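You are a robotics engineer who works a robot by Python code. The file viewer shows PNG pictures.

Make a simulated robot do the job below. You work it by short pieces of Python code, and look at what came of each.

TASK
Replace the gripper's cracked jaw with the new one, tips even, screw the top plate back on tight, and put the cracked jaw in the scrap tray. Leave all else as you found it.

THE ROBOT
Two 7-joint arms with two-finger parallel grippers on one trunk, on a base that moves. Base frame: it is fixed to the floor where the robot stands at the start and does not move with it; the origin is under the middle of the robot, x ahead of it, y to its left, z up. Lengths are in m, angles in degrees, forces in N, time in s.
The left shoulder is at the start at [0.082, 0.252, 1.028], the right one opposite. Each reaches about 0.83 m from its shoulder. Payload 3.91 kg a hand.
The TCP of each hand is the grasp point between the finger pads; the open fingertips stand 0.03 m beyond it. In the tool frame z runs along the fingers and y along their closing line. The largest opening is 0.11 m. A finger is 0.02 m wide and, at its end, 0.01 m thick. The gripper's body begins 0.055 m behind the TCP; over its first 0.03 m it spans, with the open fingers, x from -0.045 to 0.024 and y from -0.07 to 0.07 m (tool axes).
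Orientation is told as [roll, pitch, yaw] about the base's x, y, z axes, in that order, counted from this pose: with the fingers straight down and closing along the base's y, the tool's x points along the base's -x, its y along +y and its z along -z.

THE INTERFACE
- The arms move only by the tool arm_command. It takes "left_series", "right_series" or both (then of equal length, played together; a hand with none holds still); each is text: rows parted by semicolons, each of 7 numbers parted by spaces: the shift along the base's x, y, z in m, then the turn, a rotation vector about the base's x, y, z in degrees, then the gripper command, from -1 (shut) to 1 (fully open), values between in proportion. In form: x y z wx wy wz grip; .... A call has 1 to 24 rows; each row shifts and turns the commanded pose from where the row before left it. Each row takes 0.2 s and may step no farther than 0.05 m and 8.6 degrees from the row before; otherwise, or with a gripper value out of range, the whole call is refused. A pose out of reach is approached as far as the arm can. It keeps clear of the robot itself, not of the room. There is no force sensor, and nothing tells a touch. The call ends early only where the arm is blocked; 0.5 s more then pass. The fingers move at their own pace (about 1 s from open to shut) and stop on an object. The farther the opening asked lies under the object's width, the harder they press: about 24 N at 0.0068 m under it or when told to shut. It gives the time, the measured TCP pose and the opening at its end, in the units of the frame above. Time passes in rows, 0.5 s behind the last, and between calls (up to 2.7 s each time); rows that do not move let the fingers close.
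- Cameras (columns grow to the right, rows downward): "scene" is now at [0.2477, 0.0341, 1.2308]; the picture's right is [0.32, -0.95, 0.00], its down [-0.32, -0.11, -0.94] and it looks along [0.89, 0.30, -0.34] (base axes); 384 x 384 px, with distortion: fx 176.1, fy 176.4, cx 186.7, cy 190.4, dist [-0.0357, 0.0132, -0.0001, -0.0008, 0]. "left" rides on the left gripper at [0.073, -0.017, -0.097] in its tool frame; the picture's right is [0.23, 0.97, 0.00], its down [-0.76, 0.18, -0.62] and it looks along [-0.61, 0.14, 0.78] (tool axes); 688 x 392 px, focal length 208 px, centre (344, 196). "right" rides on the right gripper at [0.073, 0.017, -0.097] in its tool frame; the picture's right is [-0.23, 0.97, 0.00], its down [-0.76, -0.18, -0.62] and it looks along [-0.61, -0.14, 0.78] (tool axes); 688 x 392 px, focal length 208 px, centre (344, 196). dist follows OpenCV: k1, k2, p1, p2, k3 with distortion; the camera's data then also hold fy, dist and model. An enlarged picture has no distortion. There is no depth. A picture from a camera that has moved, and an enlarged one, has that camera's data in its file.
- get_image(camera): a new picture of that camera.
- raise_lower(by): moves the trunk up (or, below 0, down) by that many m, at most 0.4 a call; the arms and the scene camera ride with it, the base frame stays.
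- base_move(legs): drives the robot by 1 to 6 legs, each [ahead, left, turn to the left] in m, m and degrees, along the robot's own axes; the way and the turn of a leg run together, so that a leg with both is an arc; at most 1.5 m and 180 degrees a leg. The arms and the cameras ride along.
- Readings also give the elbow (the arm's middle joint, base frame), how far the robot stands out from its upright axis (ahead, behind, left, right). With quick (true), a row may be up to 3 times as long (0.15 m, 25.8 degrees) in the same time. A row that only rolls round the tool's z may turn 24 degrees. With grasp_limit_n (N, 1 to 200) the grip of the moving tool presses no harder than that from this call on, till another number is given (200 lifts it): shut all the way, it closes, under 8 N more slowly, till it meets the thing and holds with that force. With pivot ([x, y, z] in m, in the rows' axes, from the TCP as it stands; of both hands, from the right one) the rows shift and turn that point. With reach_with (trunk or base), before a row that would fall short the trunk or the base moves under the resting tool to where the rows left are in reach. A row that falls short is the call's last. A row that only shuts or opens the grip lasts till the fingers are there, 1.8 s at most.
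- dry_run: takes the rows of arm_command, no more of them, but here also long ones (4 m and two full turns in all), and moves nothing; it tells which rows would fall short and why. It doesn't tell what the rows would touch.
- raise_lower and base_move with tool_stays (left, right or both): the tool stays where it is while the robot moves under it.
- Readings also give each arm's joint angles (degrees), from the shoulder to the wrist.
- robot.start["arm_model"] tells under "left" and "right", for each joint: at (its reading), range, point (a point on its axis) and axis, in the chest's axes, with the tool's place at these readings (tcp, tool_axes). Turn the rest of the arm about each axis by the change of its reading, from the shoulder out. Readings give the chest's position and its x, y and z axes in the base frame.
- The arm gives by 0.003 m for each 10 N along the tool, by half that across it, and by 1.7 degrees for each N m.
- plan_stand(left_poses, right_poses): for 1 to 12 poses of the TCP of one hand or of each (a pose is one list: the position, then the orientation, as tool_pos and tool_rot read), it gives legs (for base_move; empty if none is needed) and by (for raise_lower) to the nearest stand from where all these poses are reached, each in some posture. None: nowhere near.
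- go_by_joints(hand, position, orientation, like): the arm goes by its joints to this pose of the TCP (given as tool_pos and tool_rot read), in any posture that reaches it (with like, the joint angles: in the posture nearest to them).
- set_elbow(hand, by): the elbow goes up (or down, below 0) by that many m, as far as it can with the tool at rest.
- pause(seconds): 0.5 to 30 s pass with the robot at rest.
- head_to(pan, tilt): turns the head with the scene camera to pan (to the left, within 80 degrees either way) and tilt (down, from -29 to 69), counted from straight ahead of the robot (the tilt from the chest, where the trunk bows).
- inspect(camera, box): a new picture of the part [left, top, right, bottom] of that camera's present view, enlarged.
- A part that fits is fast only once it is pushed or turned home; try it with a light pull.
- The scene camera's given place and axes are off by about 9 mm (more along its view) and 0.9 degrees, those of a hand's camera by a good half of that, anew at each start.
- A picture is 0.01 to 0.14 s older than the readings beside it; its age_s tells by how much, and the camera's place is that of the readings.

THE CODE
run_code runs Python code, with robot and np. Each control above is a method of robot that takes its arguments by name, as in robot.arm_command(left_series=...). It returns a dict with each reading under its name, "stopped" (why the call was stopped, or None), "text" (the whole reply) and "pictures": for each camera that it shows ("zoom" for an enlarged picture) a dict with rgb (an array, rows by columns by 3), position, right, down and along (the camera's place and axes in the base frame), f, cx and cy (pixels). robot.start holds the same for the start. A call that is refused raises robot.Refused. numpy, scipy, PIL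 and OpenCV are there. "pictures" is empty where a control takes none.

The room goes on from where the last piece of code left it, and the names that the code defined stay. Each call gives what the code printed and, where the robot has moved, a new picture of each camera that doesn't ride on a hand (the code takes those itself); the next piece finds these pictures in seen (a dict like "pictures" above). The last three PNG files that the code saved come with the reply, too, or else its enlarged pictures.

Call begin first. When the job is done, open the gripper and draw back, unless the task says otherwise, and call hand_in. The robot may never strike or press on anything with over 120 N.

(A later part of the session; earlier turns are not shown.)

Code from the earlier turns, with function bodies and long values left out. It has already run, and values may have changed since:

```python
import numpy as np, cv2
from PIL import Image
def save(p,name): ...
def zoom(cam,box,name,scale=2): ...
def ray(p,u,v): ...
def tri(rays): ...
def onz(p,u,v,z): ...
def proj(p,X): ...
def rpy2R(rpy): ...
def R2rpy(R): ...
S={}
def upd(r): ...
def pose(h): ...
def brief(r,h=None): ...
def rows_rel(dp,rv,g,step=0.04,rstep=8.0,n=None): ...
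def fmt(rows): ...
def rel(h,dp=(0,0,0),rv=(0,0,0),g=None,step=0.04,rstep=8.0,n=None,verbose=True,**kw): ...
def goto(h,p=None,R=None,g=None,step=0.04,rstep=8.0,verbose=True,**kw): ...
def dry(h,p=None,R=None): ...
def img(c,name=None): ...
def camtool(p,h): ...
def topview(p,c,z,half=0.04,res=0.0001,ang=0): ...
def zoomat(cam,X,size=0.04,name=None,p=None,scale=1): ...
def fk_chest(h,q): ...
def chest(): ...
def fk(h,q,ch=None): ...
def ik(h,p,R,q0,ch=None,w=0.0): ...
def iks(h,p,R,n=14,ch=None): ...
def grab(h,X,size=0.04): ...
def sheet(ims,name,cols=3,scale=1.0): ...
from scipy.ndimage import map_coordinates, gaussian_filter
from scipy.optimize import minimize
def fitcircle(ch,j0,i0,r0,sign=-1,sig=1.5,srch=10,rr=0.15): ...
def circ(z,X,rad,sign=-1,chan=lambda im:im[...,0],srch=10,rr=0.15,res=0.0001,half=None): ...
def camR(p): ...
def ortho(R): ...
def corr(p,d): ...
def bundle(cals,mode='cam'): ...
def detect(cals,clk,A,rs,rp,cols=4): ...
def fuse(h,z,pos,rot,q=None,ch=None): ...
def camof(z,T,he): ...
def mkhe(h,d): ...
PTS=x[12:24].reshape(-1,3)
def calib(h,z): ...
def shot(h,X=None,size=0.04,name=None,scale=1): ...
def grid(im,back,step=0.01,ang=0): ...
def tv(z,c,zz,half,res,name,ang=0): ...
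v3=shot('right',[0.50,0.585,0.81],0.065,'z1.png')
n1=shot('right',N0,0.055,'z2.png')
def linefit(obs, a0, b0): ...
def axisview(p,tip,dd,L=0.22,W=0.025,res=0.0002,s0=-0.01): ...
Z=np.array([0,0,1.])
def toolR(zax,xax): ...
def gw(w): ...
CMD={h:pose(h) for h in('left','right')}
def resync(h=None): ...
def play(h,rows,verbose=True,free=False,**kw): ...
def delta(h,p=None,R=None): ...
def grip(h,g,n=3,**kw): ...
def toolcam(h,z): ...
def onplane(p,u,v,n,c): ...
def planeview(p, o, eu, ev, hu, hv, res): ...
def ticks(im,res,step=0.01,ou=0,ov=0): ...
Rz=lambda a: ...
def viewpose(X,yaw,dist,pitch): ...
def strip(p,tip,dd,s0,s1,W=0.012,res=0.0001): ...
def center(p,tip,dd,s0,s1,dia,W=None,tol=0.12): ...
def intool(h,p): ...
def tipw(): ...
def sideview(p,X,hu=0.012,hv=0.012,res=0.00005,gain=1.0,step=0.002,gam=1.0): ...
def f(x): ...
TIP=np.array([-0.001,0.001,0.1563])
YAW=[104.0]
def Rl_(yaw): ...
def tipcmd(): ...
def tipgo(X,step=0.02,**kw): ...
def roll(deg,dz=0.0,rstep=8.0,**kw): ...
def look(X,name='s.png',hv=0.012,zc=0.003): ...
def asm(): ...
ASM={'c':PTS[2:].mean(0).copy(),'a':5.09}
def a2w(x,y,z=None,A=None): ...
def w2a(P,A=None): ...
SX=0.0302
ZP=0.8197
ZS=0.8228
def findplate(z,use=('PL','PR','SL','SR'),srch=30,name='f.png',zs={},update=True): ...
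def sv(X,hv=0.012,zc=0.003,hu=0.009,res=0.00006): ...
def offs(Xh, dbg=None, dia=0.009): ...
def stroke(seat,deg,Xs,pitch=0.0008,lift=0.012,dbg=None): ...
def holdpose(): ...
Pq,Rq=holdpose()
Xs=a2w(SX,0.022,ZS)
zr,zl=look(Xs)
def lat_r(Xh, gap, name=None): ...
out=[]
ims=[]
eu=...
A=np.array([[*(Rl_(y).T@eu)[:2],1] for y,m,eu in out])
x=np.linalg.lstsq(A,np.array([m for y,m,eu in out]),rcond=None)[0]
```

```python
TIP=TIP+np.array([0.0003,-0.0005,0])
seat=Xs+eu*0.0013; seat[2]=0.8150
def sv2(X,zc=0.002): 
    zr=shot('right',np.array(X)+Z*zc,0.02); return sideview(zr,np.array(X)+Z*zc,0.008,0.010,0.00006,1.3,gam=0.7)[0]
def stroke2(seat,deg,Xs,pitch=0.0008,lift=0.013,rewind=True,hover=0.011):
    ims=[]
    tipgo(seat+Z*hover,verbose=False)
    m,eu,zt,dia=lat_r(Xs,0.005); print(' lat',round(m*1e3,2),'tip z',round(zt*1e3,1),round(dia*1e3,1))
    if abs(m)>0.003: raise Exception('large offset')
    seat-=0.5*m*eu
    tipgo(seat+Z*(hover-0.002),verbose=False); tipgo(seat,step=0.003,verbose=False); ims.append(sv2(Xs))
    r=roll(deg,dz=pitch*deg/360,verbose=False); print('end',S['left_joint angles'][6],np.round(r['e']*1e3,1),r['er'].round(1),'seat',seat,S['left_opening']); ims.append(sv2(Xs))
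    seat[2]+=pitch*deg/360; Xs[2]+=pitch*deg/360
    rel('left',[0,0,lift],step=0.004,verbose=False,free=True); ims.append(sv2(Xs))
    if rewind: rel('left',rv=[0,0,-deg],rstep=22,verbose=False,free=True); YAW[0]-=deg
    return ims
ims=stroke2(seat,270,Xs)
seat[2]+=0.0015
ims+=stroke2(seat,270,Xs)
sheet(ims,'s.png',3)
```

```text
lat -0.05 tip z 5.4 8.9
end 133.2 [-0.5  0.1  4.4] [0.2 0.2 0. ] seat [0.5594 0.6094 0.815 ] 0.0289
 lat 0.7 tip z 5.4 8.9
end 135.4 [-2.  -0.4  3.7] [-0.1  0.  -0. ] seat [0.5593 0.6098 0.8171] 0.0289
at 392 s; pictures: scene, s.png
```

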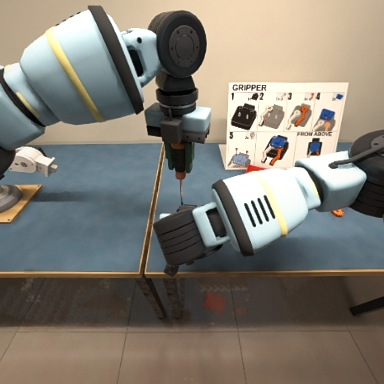

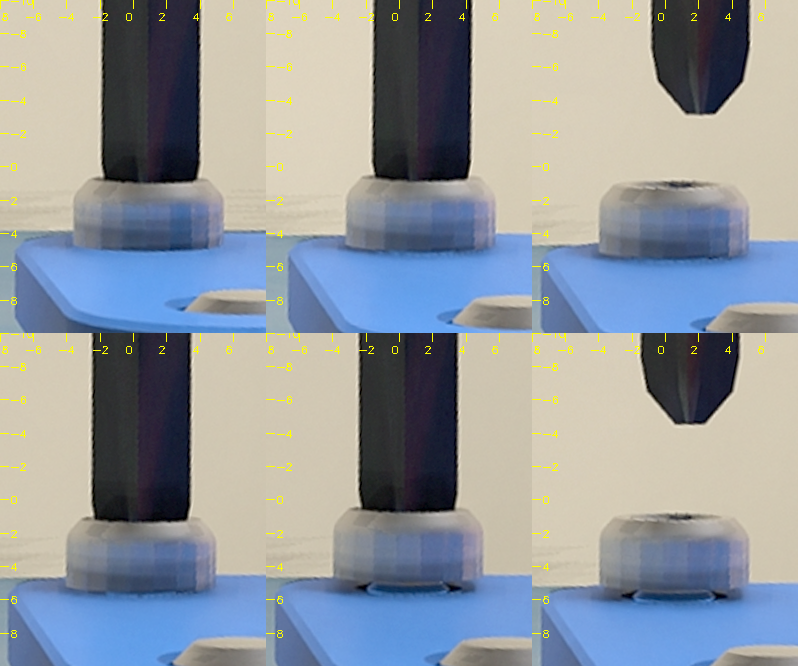

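```python
ims=[]; seat[2]+=0.0005
for k in range(4): ims+=stroke2(seat,270,Xs)
sheet(ims,'s.png',6,0.8)
```

```text
lat 0.4 tip z 5.5 8.9
end 135.6 [-0.1  0.6  2.9] [-0.1  0.3  0.1] seat [0.5593 0.61   0.8182] 0.0289
 lat 0.8 tip z 4.9 9.0
end 136.6 [-0.7  0.3  4.4] [ 0.   0.  -0.1] seat [0.5592 0.6104 0.8188] 0.0289
 lat -0.6 tip z 5.1 9.0
end 135.0 [-1.2 -0.1  2.4] [ 0.1 -0.2 -0.2] seat [0.5593 0.6101 0.8194] 0.0289
 lat 0.98 tip z 5.3 9.0
end 136.5 [-1.   0.8  2.7] [ 0.1 -0.2 -0.1] seat [0.5592 0.6106 0.82  ] 0.0289
at 447 s; pictures: scene, s.png
```

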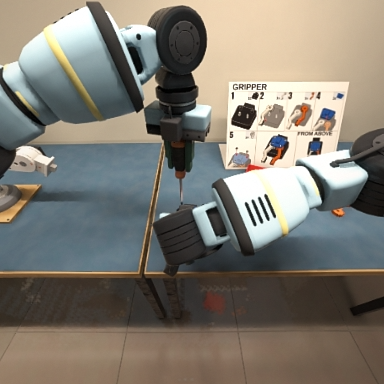

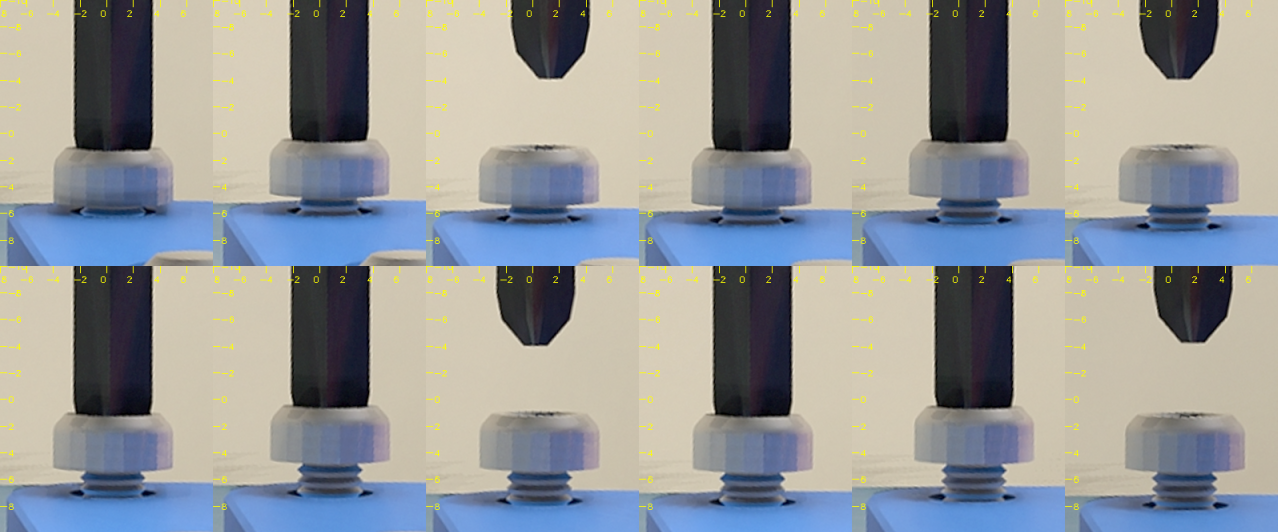

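```python
ims=[]
for k in range(2): ims+=stroke2(seat,270,Xs,pitch=0.0003)
sheet(ims,'s.png',6,0.8)
zr=shot('right',a2w(SX,0,0.824),0.018); Image.fromarray(sideview(zr,a2w(SX,0,0.824),0.034,0.012,0.00006,1.3,gam=0.7)[0]).save('t.png')
```

```text
lat -0.65 tip z 5.4 9.0
end 136.6 [-0.8 -0.5  1.8] [-0.1 -0.3 -0.1] seat [0.5592 0.6102 0.8206] 0.0289
 lat 0.85 tip z 6.2 9.0
end 134.2 [-0.   0.4  1.6] [-0.1  0.2 -0.1] seat [0.5592 0.6106 0.8208] 0.0289
at 475 s; pictures: scene, s.png, t.png
```

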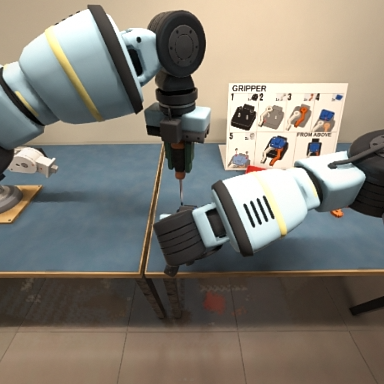

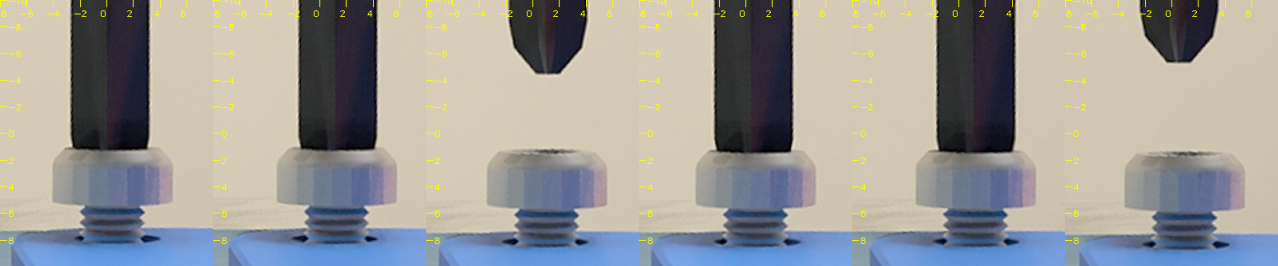

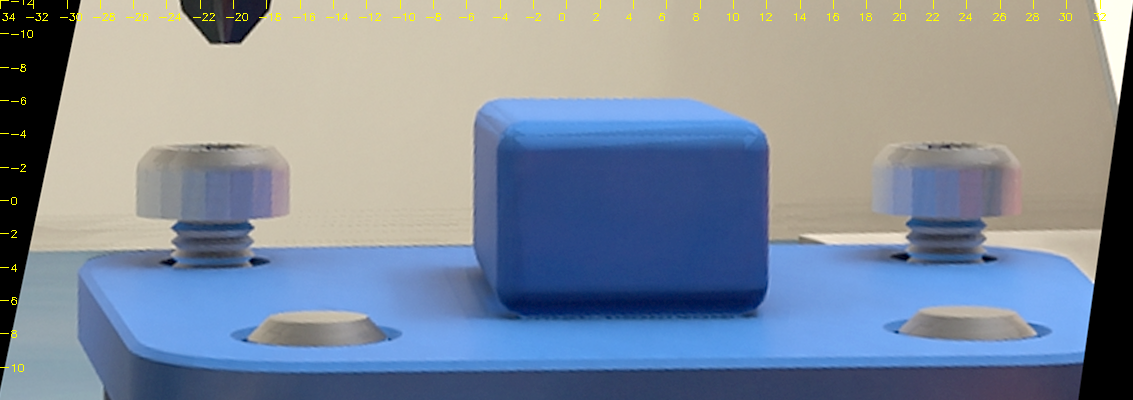

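```python
rel('left',[0,0,0.04],step=0.01)
goto('left',[0.52,0.80,1.03],free=True,step=0.025)
grip('right',gw(0.082)); grip('right',1)
rel('right',[0,0,0.03],step=0.01); rel('right',[-0.02,0,0.04],step=0.02)
goto('right',a2w(0.035,0,0.89),[0,0,ASM['a']],free=True,step=0.02)
z=shot('right',a2w(0.01,0),0.045,'a.png'); findplate(z,('PL','PR'),srch=30)
findplate(z,('PL','PR','SL','SR'),srch=20,zs={'SL':ZS+0.003,'SR':ZS+0.003},update=False)
goto('right',a2w(-0.02,0,0.89),[0,0,ASM['a']],free=True,step=0.02)
jold=shot('right',a2w(-0.04,0,0.812),0.06,'b.png'); Aold,_=findplate(jold,('PL','PR'),srch=20,name=None)
```

```text
left [0.5598, 0.6087, 1.0307] [0.1, -0.1, 174.8] open 0.0289 q [141.7, 9.7, -82.3, 72.1, 103.8, -104.9, -133.4]
     meas-cmd mm [-0.1 -1.3  0.8] deg [-0.   0.2 -0. ]
left [0.519, 0.8003, 1.0284] [0.1, -0.1, 174.8] open 0.0289 q [143.8, 37.1, -86.9, 86.0, 105.3, -105.6, -147.3]
     meas-cmd mm [-1.   0.3 -1.6] deg [-0.   0.2 -0. ]
right [0.522, 0.5831, 0.8142] [0.3, -42.0, 6.6] open 0.0817 q [128.1, 8.4, -107.3, 111.7, -131.5, 89.8, -64.0]
     meas-cmd mm [ 1.1 -0.8  1.7] deg [ 0.2  0.  -0. ]
right [0.522, 0.5832, 0.8141] [0.3, -42.0, 6.6] open 0.1093 q [128.1, 8.4, -107.3, 111.7, -131.5, 89.8, -64.0]
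     meas-cmd mm [ 1.1 -0.7  1.6] deg [ 0.2  0.  -0. ]
right [0.5211, 0.5826, 0.8426] [0.3, -42.0, 6.6] open 0.1093 q [130.8, 9.2, -104.5, 112.8, -128.0, 91.2, -65.6]
     meas-cmd mm [ 0.2 -1.3  0.1] deg [ 0.2  0.  -0. ]
right [0.5014, 0.5837, 0.8832] [0.3, -42.0, 6.6] open 0.1093 q [134.4, 8.8, -100.1, 115.9, -122.8, 95.3, -65.1]
     meas-cmd mm [ 0.5 -0.2  0.7] deg [ 0.2  0.  -0. ]
right [0.5662, 0.5895, 0.8899] [0.1, 0.3, 6.7] open 0.1093 q [128.2, 9.2, -87.3, 78.3, -86.4, 94.1, -103.8]
     meas-cmd mm [-0.3  0.  -0.1] deg [ 0.1  0.3 -0.1]
asm [0.531  0.5846] 6.7 res mm [0.09 0.09]
asm [0.531  0.5846] 6.55 res mm [0.13 0.07 0.12 0.1 ]
right [0.512, 0.5804, 0.8905] [0.1, 0.0, 6.6] open 0.1093 q [128.2, 11.9, -86.6, 91.9, -85.8, 94.0, -92.8]
     meas-cmd mm [ 0.9 -1.9  0.5] deg [ 0.1  0.  -0.1]
asm [0.5314 0.5844] 6.48 res mm [0.08 0.08]
at 485 s; pictures: scene, a.png, f.png, b.png
```

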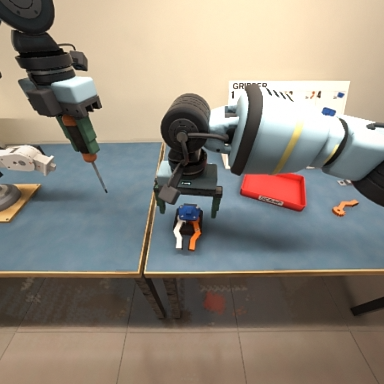

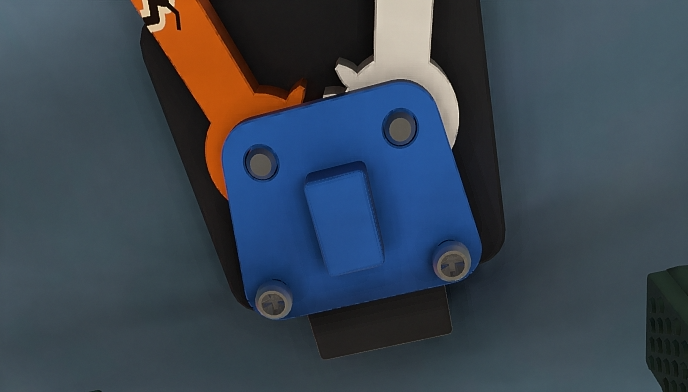

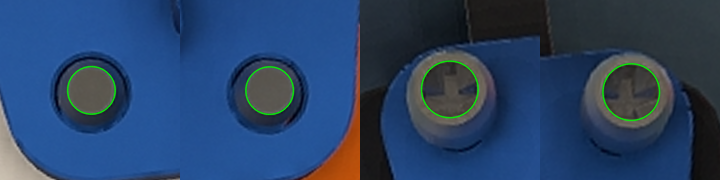

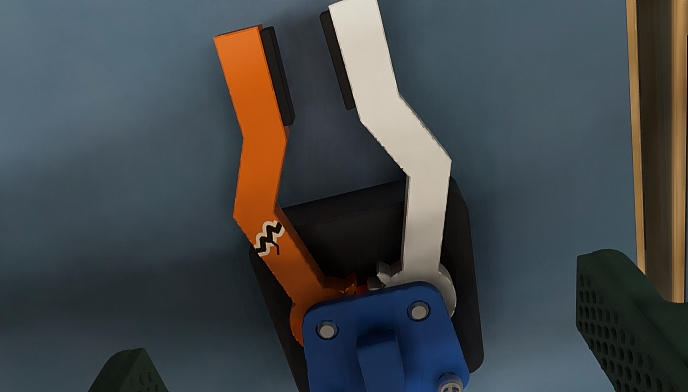

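```python
def aview(z,A,zz=0.812,cx=-0.04,half=0.06,res=0.0002):
    im,back=topview(z,a2w(cx,0,zz,A),zz,half,res,A['a']); im=ticks((255*(im/255.)**0.7).astype(np.uint8),res,0.01,0,-cx)
    cv2.line(im,(im.shape[1]//2,25),(im.shape[1]//2,im.shape[0]),(0,255,0),1); return im
Afirst={'c':PTS[2:].mean(0).copy(),'a':5.09}
sheet([aview(v3,Afirst),aview(jold,Aold)],'s.png',2)
```

```text
at 485 s; pictures: s.png
```

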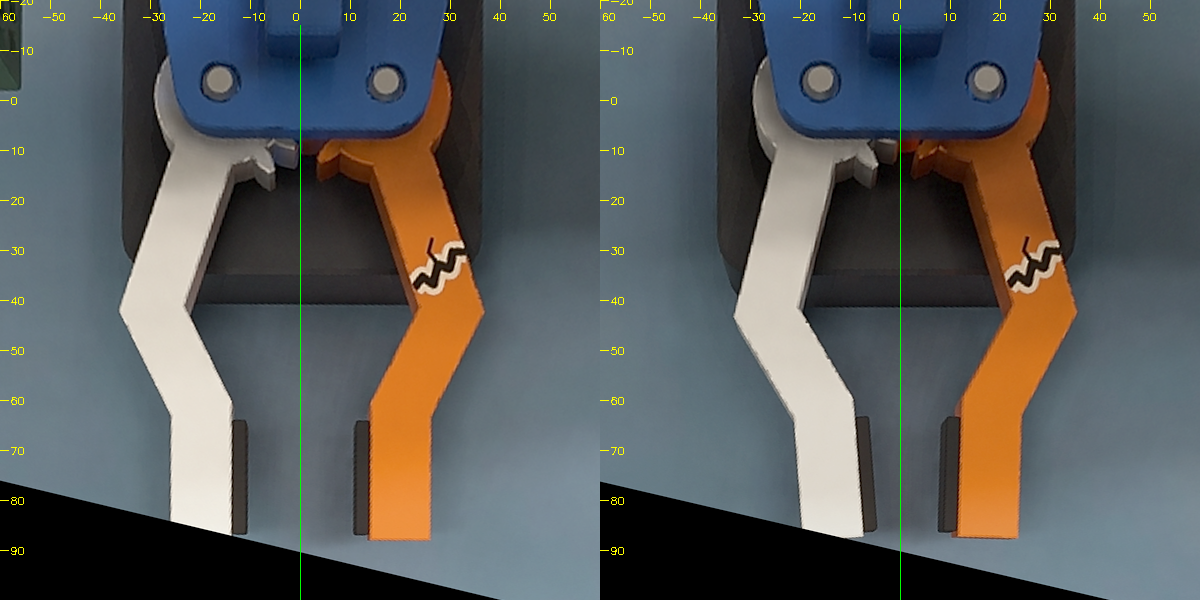

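```python
ASM['c']=np.array([0.5312,0.5845,ZP]); ASM['a']=6.6
Pg=a2w(0.0135,0,0.8490)
goto('right',Pg+Z*0.025,[0,0,ASM['a']],g=gw(0.024),free=True,step=0.02)
grip('right',gw(0.023),free=True)
def plate_in_tool(z,use=('PL','PR')):
    A,e=findplate(z,use,srch=20,update=False); p,R=z['T']; c=R.T@(A['c']-p); return c,A['a']-R2rpy(R)[2],A
z=shot('right',a2w(0.005,0),0.032,'a.png'); c,da,A=plate_in_tool(z); print(c,da)
rel('right',[*(rpy2R([0,0,ASM['a']])@np.array([c[0]-0.0135,c[1],0]))[:2],0],verbose=False)
rel('right',[0,0,-0.025],step=0.005)
z=shot('right',a2w(0.005,0),0.032,'b.png'); c,da,A=plate_in_tool(z); print(c,da)
```

```text
right [0.5445, 0.5867, 0.874] [0.1, -0.1, 6.6] open 0.0249 q [126.6, 10.7, -87.7, 84.7, -87.8, 92.9, -98.9]
     meas-cmd mm [-0.1  0.6  0. ] deg [ 0.1 -0.1  0. ]
right [0.5444, 0.5868, 0.8741] [0.1, -0.3, 6.7] open 0.0233 q [126.7, 10.7, -87.7, 84.8, -87.9, 92.9, -98.8]
     meas-cmd mm [-0.2  0.6  0.1] deg [ 0.1 -0.3  0.1]
asm [0.5312 0.5852] 6.66 res mm [0.11 0.11]
[ 0.0135 -0.0001  0.0545] 0.022950878495111127
right [0.5455, 0.5859, 0.8495] [0.0, -0.3, 6.7] open 0.0233 q [124.5, 10.8, -89.1, 85.1, -89.9, 90.9, -98.8]
     meas-cmd mm [ 1.  -0.4  0.5] deg [-0.  -0.2  0.1]
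asm [0.5313 0.5853] 8.77 res mm [0.52 0.52]
[0.0139 0.0006 0.0293] 2.1536389629318435
at 488 s; pictures: scene, a.png, b.png, f.png
```

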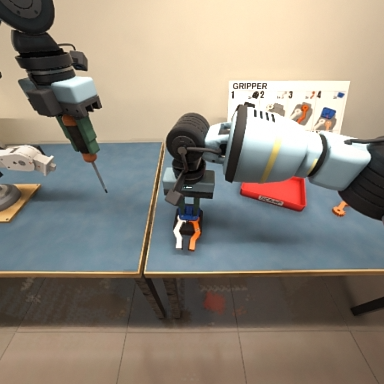

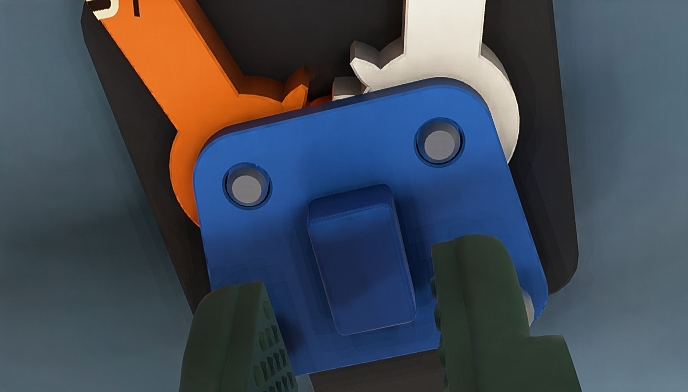

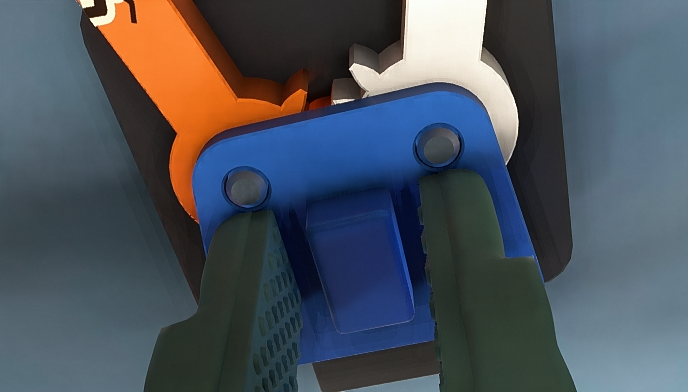

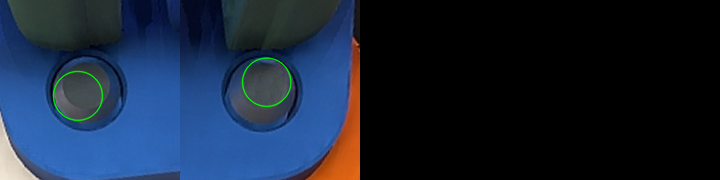

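```python
grip('right',gw(0.0095),n=5)
zp0=shot('right',a2w(0.005,0),0.032,'a.png')
rel('right',[0,0,0.004],step=0.001)
zp1=shot('right',a2w(0.005,0)+Z*0.004,0.032)
rel('right',[0,0,0.005],step=0.001)
zp2=shot('right',a2w(0.005,0)+Z*0.009,0.032)
sheet([zp0['rgb'],zp1['rgb'],zp2['rgb']],'a.png',2,0.9)
zoom('scene',[156,185,220,249],'z1.png');
```

```text
right [0.5455, 0.5862, 0.8497] [0.1, -0.2, 6.7] open 0.0132 q [124.5, 10.8, -89.1, 84.9, -89.8, 90.9, -98.9]
     meas-cmd mm [ 1.  -0.1  0.7] deg [ 0.1 -0.1  0.1]
right [0.5449, 0.5868, 0.8532] [0.0, -0.1, 6.6] open 0.0132 q [124.7, 10.8, -88.8, 84.8, -89.5, 91.3, -98.9]
     meas-cmd mm [0.4 0.5 0.2] deg [-0.1  0.  -0. ]
right [0.5443, 0.5871, 0.8585] [-0.1, -0.1, 6.6] open 0.0132 q [125.1, 10.8, -88.5, 84.9, -89.1, 91.7, -98.8]
     meas-cmd mm [-0.2  0.8  0.5] deg [-0.2 -0.  -0. ]
at 492 s; pictures: scene, a.png, z1.png
```

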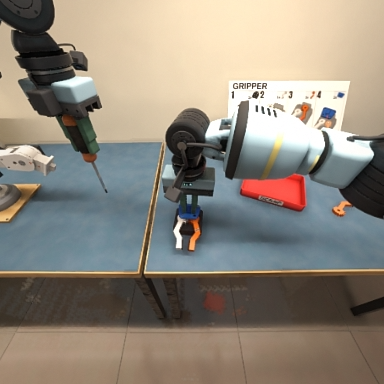

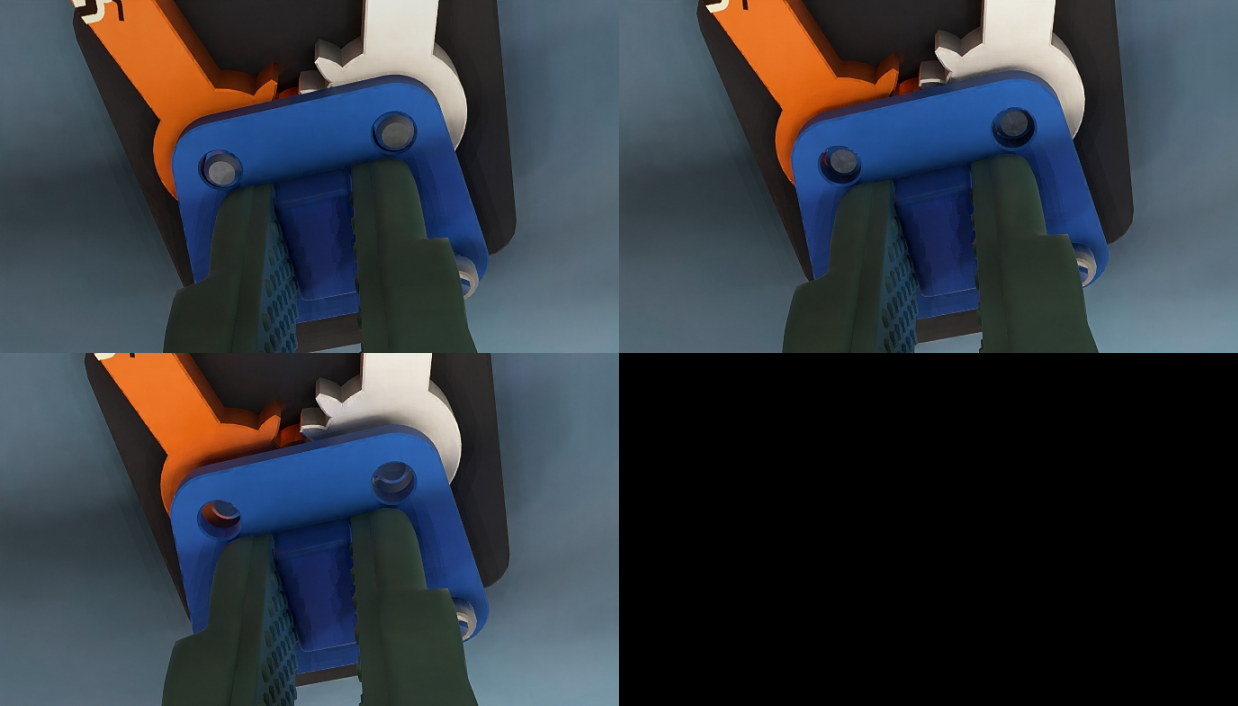

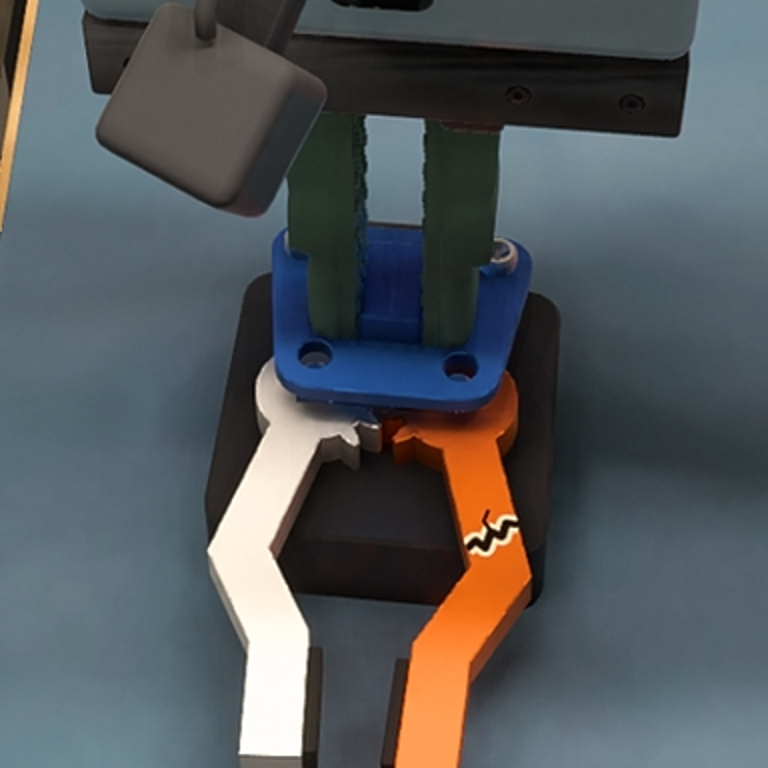

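```python
rel('right',[0,0,0.02],step=0.005)
goto('right',[0.565,0.465,0.878],step=0.012,free=True)
goto('right',[0.565,0.465,0.826],step=0.008,free=True)
def scn(X,size,name=None,scale=2):
    return zoomat('scene',X,size,name,scale=scale)
ims=[scn([0.565,0.465,0.79],0.045,scale=1)['rgb']]; rs=[shot('right',pose('right')[0]-Z*0.03,0.036)['rgb']]
for k in range(3):
    rel('right',[0,0,-0.003],step=0.001); ims.append(scn([0.565,0.465,0.79],0.045,scale=1)['rgb']); rs.append(shot('right',pose('right')[0]-Z*0.03,0.036)['rgb'])
sheet(ims,'s.png',2,1.5); sheet(rs,'a.png',2,0.9)
```

```text
right [0.5449, 0.5865, 0.8777] [0.0, -0.1, 6.6] open 0.0132 q [126.8, 10.7, -87.3, 84.5, -87.7, 93.4, -99.0]
     meas-cmd mm [ 0.4  0.2 -0.3] deg [-0.1  0.  -0. ]
right [0.5664, 0.4648, 0.8778] [-0.1, -0.1, 6.6] open 0.0132 q [127.1, 30.8, -87.3, 100.1, -86.8, 93.6, -103.6]
     meas-cmd mm [ 1.4 -0.2 -0.2] deg [-0.2 -0.  -0. ]
right [0.5654, 0.4654, 0.8268] [-0.1, -0.1, 6.6] open 0.0132 q [123.2, 30.8, -91.1, 100.3, -91.2, 88.6, -103.5]
     meas-cmd mm [0.4 0.4 0.8] deg [-0.1 -0.  -0. ]
right [0.5657, 0.4654, 0.8229] [-0.1, -0.1, 6.6] open 0.0132 q [122.9, 30.9, -91.2, 100.3, -91.4, 88.4, -103.5]
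     meas-cmd mm [ 0.6  0.3 -0.3] deg [-0.1 -0.  -0. ]
right [0.5658, 0.4655, 0.8203] [-0.1, -0.1, 6.6] open 0.0132 q [122.6, 30.8, -91.3, 100.3, -91.7, 88.1, -103.4]
     meas-cmd mm [0.7 0.4 0.1] deg [-0.1 -0.  -0. ]
right [0.5652, 0.4655, 0.8168] [-0.1, -0.1, 6.6] open 0.0132 q [122.3, 30.8, -91.5, 100.3, -92.1, 87.8, -103.5]
     meas-cmd mm [ 0.1  0.4 -0.4] deg [-0.1 -0.  -0. ]
at 501 s; pictures: scene, s.png, a.png
```

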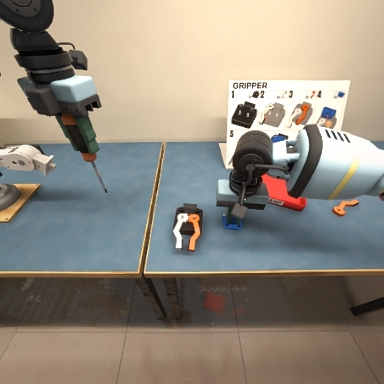

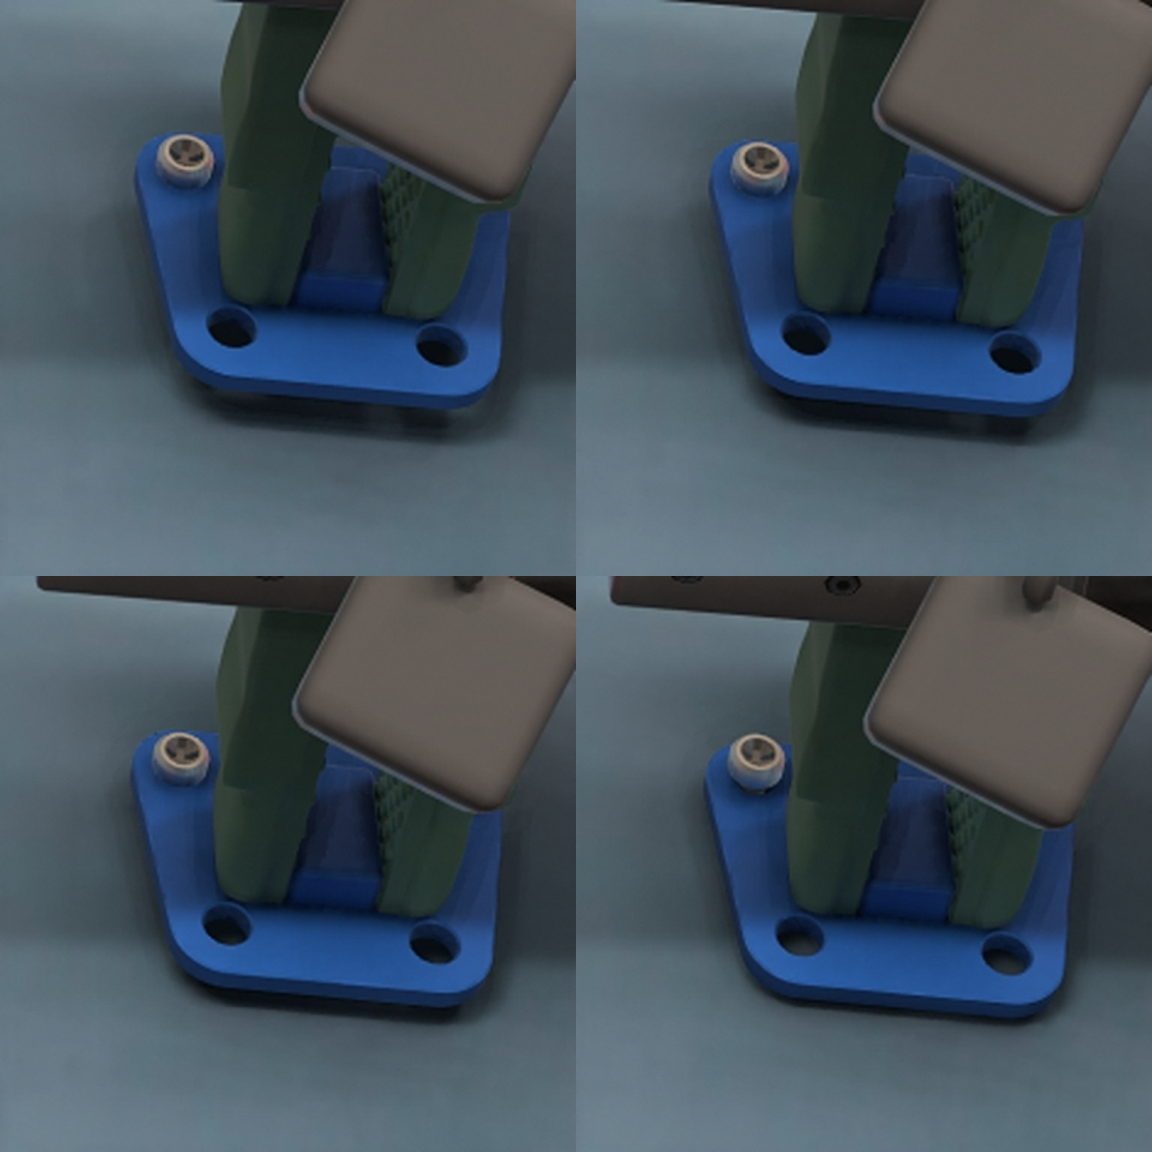

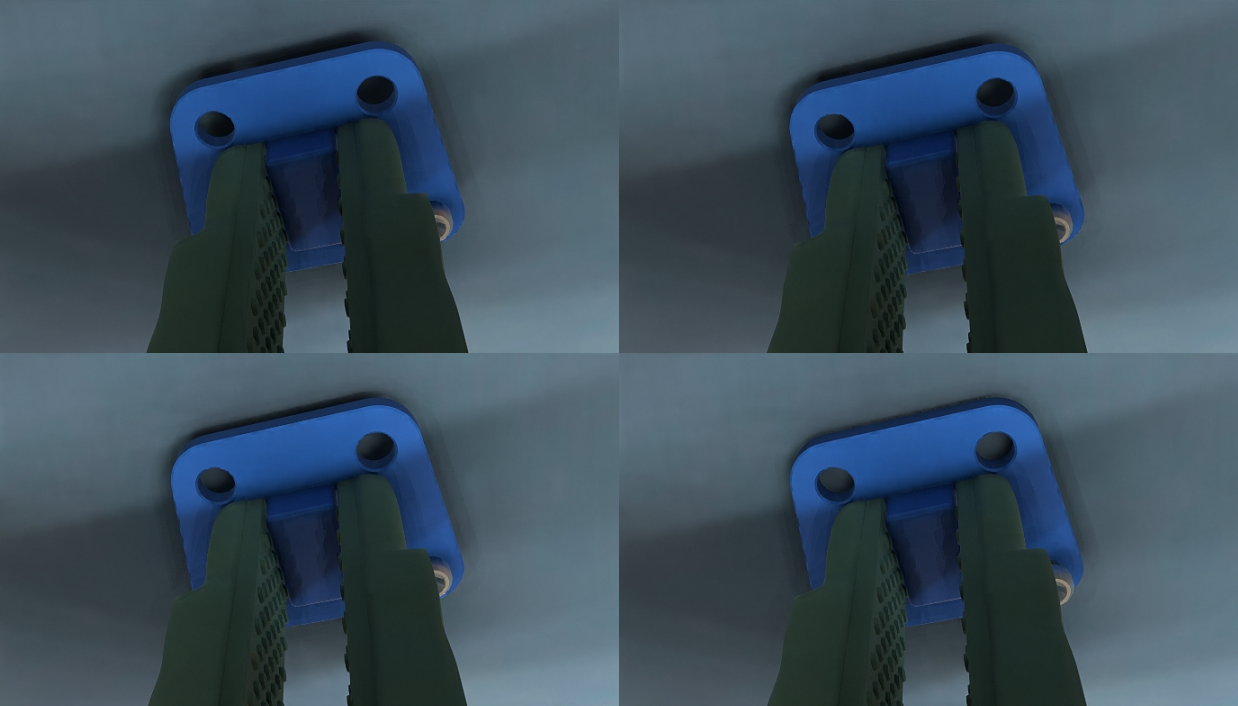

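```python
ims=[]
for k in range(3):
    rel('right',[0,0,-0.0013],step=0.001); ims.append(scn([0.565,0.465,0.79],0.045,scale=1)['rgb'])
sheet(ims,'s.png',3,1.1)
```

```text
right [0.5646, 0.4653, 0.8167] [-0.1, -0.1, 6.6] open 0.0132 q [122.2, 30.9, -91.5, 100.4, -92.2, 87.8, -103.4]
     meas-cmd mm [-0.5  0.2  0.8] deg [-0.1 -0.  -0. ]
right [0.5649, 0.4651, 0.8156] [-0.1, -0.1, 6.6] open 0.0132 q [122.1, 30.9, -91.5, 100.3, -92.2, 87.7, -103.5]
     meas-cmd mm [-0.2 -0.   1. ] deg [-0.1 -0.  -0. ]
right [0.5649, 0.4652, 0.8155] [-0.1, 0.0, 6.6] open 0.0132 q [122.1, 30.8, -91.5, 100.2, -92.2, 87.8, -103.6]
     meas-cmd mm [-0.2  0.1  2.2] deg [-0.1  0.1 -0. ]
at 503 s; pictures: scene, s.png
```

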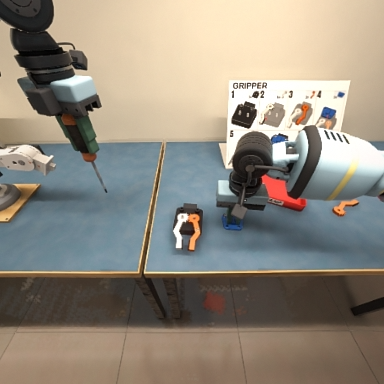

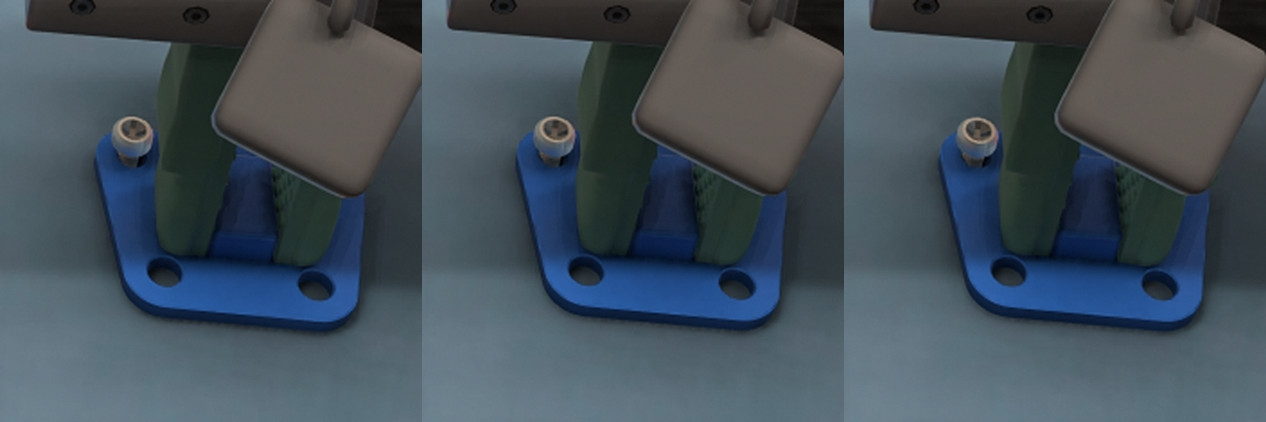

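```python
rel('right',[0,0,0.0012])
grip('right',gw(0.017)); grip('right',gw(0.021))
PARK=(CMD['right'][0].copy(),CMD['right'][1].copy(),pose('right')[0])
rel('right',[0,0,0.02],step=0.005); rel('right',[0,0,0.03],g=gw(0.05),step=0.015)
zpark=shot('right',[0.565,0.465,0.785],0.04,'a.png')
goto('right',[0.56,0.50,0.885],free=True)
goto('right',a2w(0.06,0,0.875),[0,0,ASM['a']],free=True,step=0.025)
g1=shot('right',a2w(0.008,0,0.812),0.04,'b.png')
findplate(g1,('PL','PR'))
Image.fromarray(aview(g1,ASM,0.812,0.005,0.04,0.0001)).save('t.png')
```

```text
right [0.5649, 0.4652, 0.8155] [0.0, 0.1, 6.6] open 0.0132 q [122.1, 30.8, -91.5, 100.1, -92.1, 87.8, -103.6]
     meas-cmd mm [-0.2  0.1  1. ] deg [ 0.   0.2 -0. ]
right [0.5649, 0.4655, 0.8152] [0.0, 0.0, 6.6] open 0.0177 q [122.0, 30.8, -91.5, 100.2, -92.2, 87.8, -103.5]
     meas-cmd mm [-0.2  0.4  0.7] deg [ 0.   0.1 -0. ]
right [0.5648, 0.4654, 0.8152] [0.0, 0.0, 6.6] open 0.0207 q [122.0, 30.8, -91.5, 100.2, -92.2, 87.8, -103.5]
     meas-cmd mm [-0.3  0.3  0.7] deg [ 0.   0.1 -0. ]
right [0.5644, 0.4655, 0.8336] [0.0, 0.0, 6.6] open 0.0208 q [123.6, 30.9, -90.3, 100.3, -90.6, 89.5, -103.6]
     meas-cmd mm [-0.7  0.4 -0.9] deg [ 0.   0.1 -0. ]
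right [0.5654, 0.4633, 0.864] [0.0, 0.0, 6.6] open 0.0499 q [126.0, 31.0, -88.3, 100.4, -87.9, 92.3, -103.6]
     meas-cmd mm [ 0.3 -1.8 -0.5] deg [ 0.   0.1 -0. ]
right [0.5609, 0.5006, 0.8843] [0.0, 0.0, 6.6] open 0.0499 q [127.6, 25.0, -87.0, 96.1, -86.3, 94.1, -101.6]
     meas-cmd mm [ 0.9  0.6 -0.7] deg [ 0.   0.1 -0. ]
right [0.59, 0.5914, 0.8735] [-0.1, 0.1, 6.6] open 0.0499 q [126.8, 7.9, -87.7, 72.5, -88.2, 93.4, -108.3]
     meas-cmd mm [-0.8  0.  -1.5] deg [-0.1  0.1  0. ]
asm [0.5309 0.5851] 3.89 res mm [1.17 1.17]
at 509 s; pictures: scene, b.png, f.png, t.png
```

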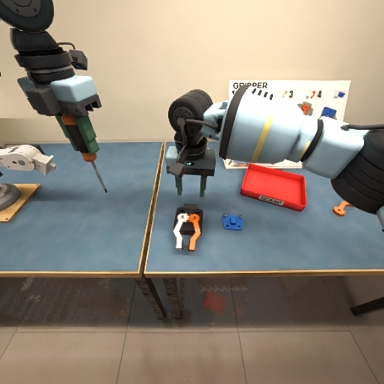

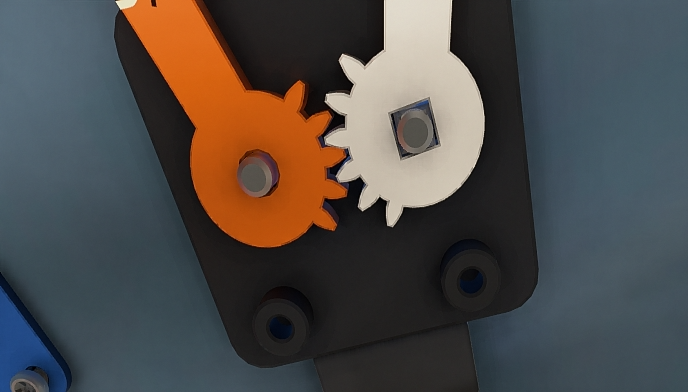

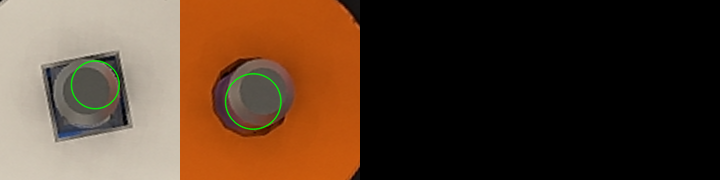

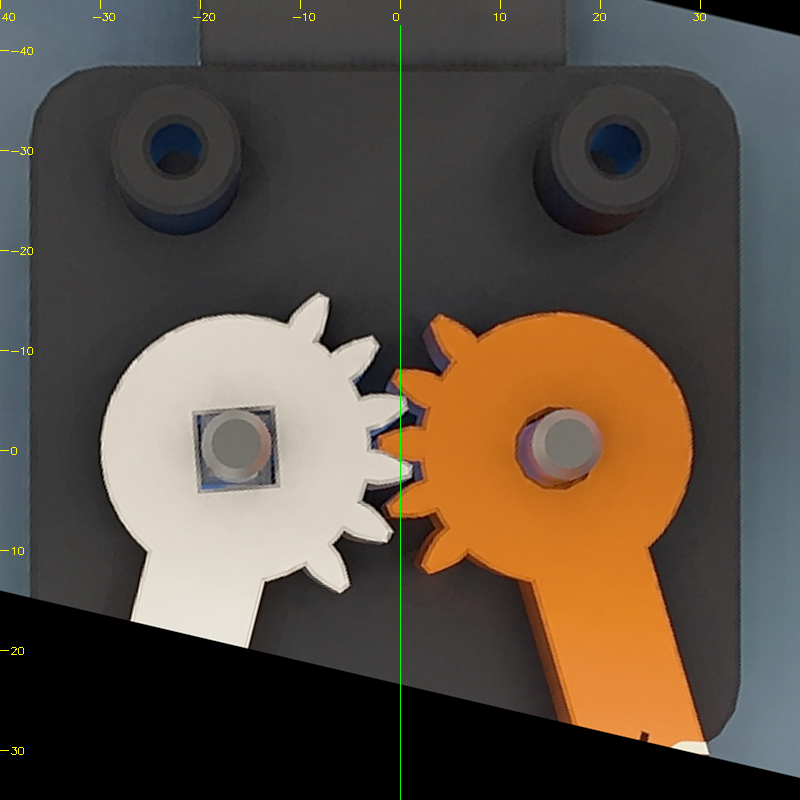

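```python
im,bk=topview(n1,[0.70,0.125],0.7903,0.055,0.0001)
m=((im[...,0]>140)&(im[...,0].astype(int)>im[...,2].astype(int)+90)).astype(np.uint8)
m=cv2.morphologyEx(m,cv2.MORPH_OPEN,np.ones((3,3),np.uint8))
cs,_=cv2.findContours(m,cv2.RETR_LIST,cv2.CHAIN_APPROX_NONE); cs=sorted(cs,key=len)[::-1][:2]
hc=cs[1][:,0].astype(float); hcen=hc.mean(0); print(hcen,np.linalg.norm(hc-hcen,axis=1).mean())
NH=bk(*hcen); NA=-36.7
JT=[];JN=[]
for c in cs:
    P=np.array([bk(j,i) for j,i in c[:,0]]); P=(P-NH)@Rz(NA); P=np.stack([gaussian_filter(P[:,k],3,mode='wrap') for k in (0,1)],1)
    t=np.roll(P,-4,0)-np.roll(P,4,0); n=np.stack([t[:,1],-t[:,0]],1); n/=np.linalg.norm(n,axis=1)[:,None]
    JT.append(P[::4]);JN.append(n[::4])
JT=np.vstack(JT);JN=np.vstack(JN)
def fitjaw(z,hole,ang,zz,rmax=0.1,srch=0.0015,asr=3,half=None,res=0.0001,cen=None):
    sel=JT[:,0]<rmax; T=JT[sel];N=JN[sel]
    R=Rz(ang)[:2,:2]; mid=(T.max(0)+T.min(0))/2; c=np.array(hole[:2])+R@mid if cen is None else np.array(cen[:2])
    half=half or (np.abs(T-mid).max()+0.008)
    im,back=topview(z,c,zz,half,res); n=im.shape[0]; f=im.astype(float); g=gaussian_filter(f[...,0]-0.5*f[...,2],1.5)
    valid=cv2.erode((f.sum(2)>0).astype(np.uint8),np.ones((11,11),np.uint8)).astype(float)
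    def px(W): return np.stack([n/2-(W[:,0]-c[0])/res,n/2-(W[:,1]-c[1])/res])
    def sc(x):
        R=Rz(x[2])[:2,:2]; W=T@R.T+x[:2]/1000; Nn=N@R.T*0.00015
        a=map_coordinates(g,px(W+Nn),order=1);b=map_coordinates(g,px(W-Nn),order=1); v=map_coordinates(valid,px(W),order=0)
        return -np.mean(np.sqrt(np.abs(a-b))*v)
    h0=np.array(hole[:2])*1000; st=np.arange(-srch,srch+1e-6,0.0003)*1000
    best=min((sc(np.array([h0[0]+a,h0[1]+b,ang+d])),(h0[0]+a,h0[1]+b,ang+d)) for a in st for b in st for d in np.arange(-asr,asr+.01,0.5))
    x0=np.array(best[1]); o=minimize(sc,x0,method='Nelder-Mead',options=dict(initial_simplex=np.vstack([x0,x0+0.2*np.eye(3)]),xatol=.01,fatol=1e-4))
    x=o.x; W=T@Rz(x[2])[:2,:2].T+x[:2]/1000; v=(255*(f/255)**0.8).astype(np.uint8)
    for i,j in px(W).T[::2]: cv2.circle(v,(int(round(j)),int(round(i))),1,(0,255,0),-1)
    return np.array([x[0]/1000,x[1]/1000,zz]),x[2],-o.fun,v
H,a_,s_,v=fitjaw(g1,a2w(0,-0.016),ASM['a']+196.5,0.812,rmax=0.03); print(w2a(H),a_-ASM['a'],s_)
H2,a2_,s_,v2=fitjaw(jold,a2w(0,-0.016,A=Aold),Aold['a']+196.5,0.812); print(w2a(H2,Aold),a2_-Aold['a'],s_)
H3,a3_,s_,v3_=fitjaw(v3,a2w(0,-0.016,A=Afirst),Afirst['a']+198,0.812); print(w2a(H3,Afirst),a3_-Afirst['a'],s_)
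sheet([v,cv2.resize(v2,None,fx=.55,fy=.55,interpolation=cv2.INTER_AREA)],'s.png',2)
Image.fromarray(zpark['rgb']).save('a.png')
```

```text
[227.5605 812.7892] 38.07166137411369
[ 0.0003 -0.0154 -0.0077] 196.4272139207263 6.364502181502974
[ 0.0002 -0.0165 -0.0077] 196.1135718511096 3.8109602598193217
[-0.0004 -0.0167 -0.0077] 197.5733131201777 4.048613394731197
at 509 s; pictures: s.png, a.png
```

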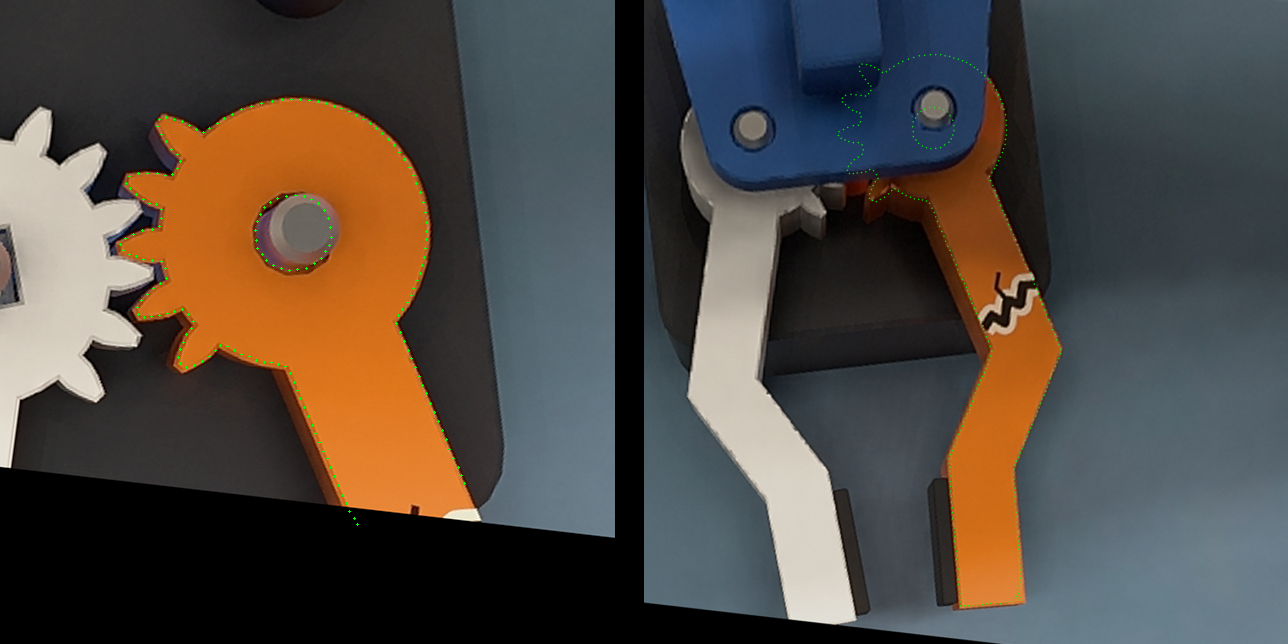

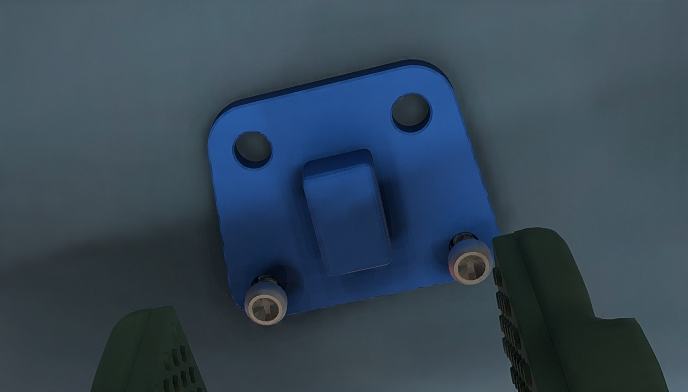

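```python
def hdv(a): return np.array([np.cos(np.radians(a)),np.sin(np.radians(a)),0])
JA=ASM['a']+196.3-360
Pj=a2w(0,-0.016,0.8325)+hdv(JA)*0.028
rel('right',[-0.03,-0.01,0.01],rv=[0,0,-80],free=True,g=gw(0.022))
goto('right',Pj+Z*0.04,[0,0,JA],free=True,step=0.02)
goto('right',Pj+Z*0.02,[0,0,JA],free=True,step=0.01)
z=shot('right',a2w(0,-0.012,0.812),0.036,'a.png')
H,a_,s_,v=fitjaw(z,a2w(0,-0.016),JA,0.812,rmax=0.02); p,R=z['T']; print(R.T@(H-p),a_-R2rpy(R)[2],s_)
Image.fromarray(v).save('s.png')
```

```text
right [0.5592, 0.581, 0.8846] [0.0, 0.0, -73.3] open 0.0215 q [127.4, 11.0, -88.0, 81.7, -87.0, 93.1, -22.1]
     meas-cmd mm [-1.4 -0.4  0. ] deg [-0.  -0.   0.1]
right [0.5071, 0.5575, 0.8721] [0.1, 0.0, -157.4] open 0.0215 q [128.2, 16.2, -89.5, 97.5, -85.9, 91.0, 72.3]
     meas-cmd mm [-0.1 -0.2 -0.4] deg [-0.1 -0.  -0.3]
right [0.507, 0.5572, 0.8516] [-0.1, 0.0, -157.0] open 0.0215 q [126.4, 16.2, -90.7, 97.7, -87.8, 89.6, 72.1]
     meas-cmd mm [-0.2 -0.5 -0.9] deg [0.1 0.  0.1]
[ 0.0276 -0.001   0.0395] -0.31369094152651655 6.220561498112254
at 515 s; pictures: scene, a.png, s.png
```

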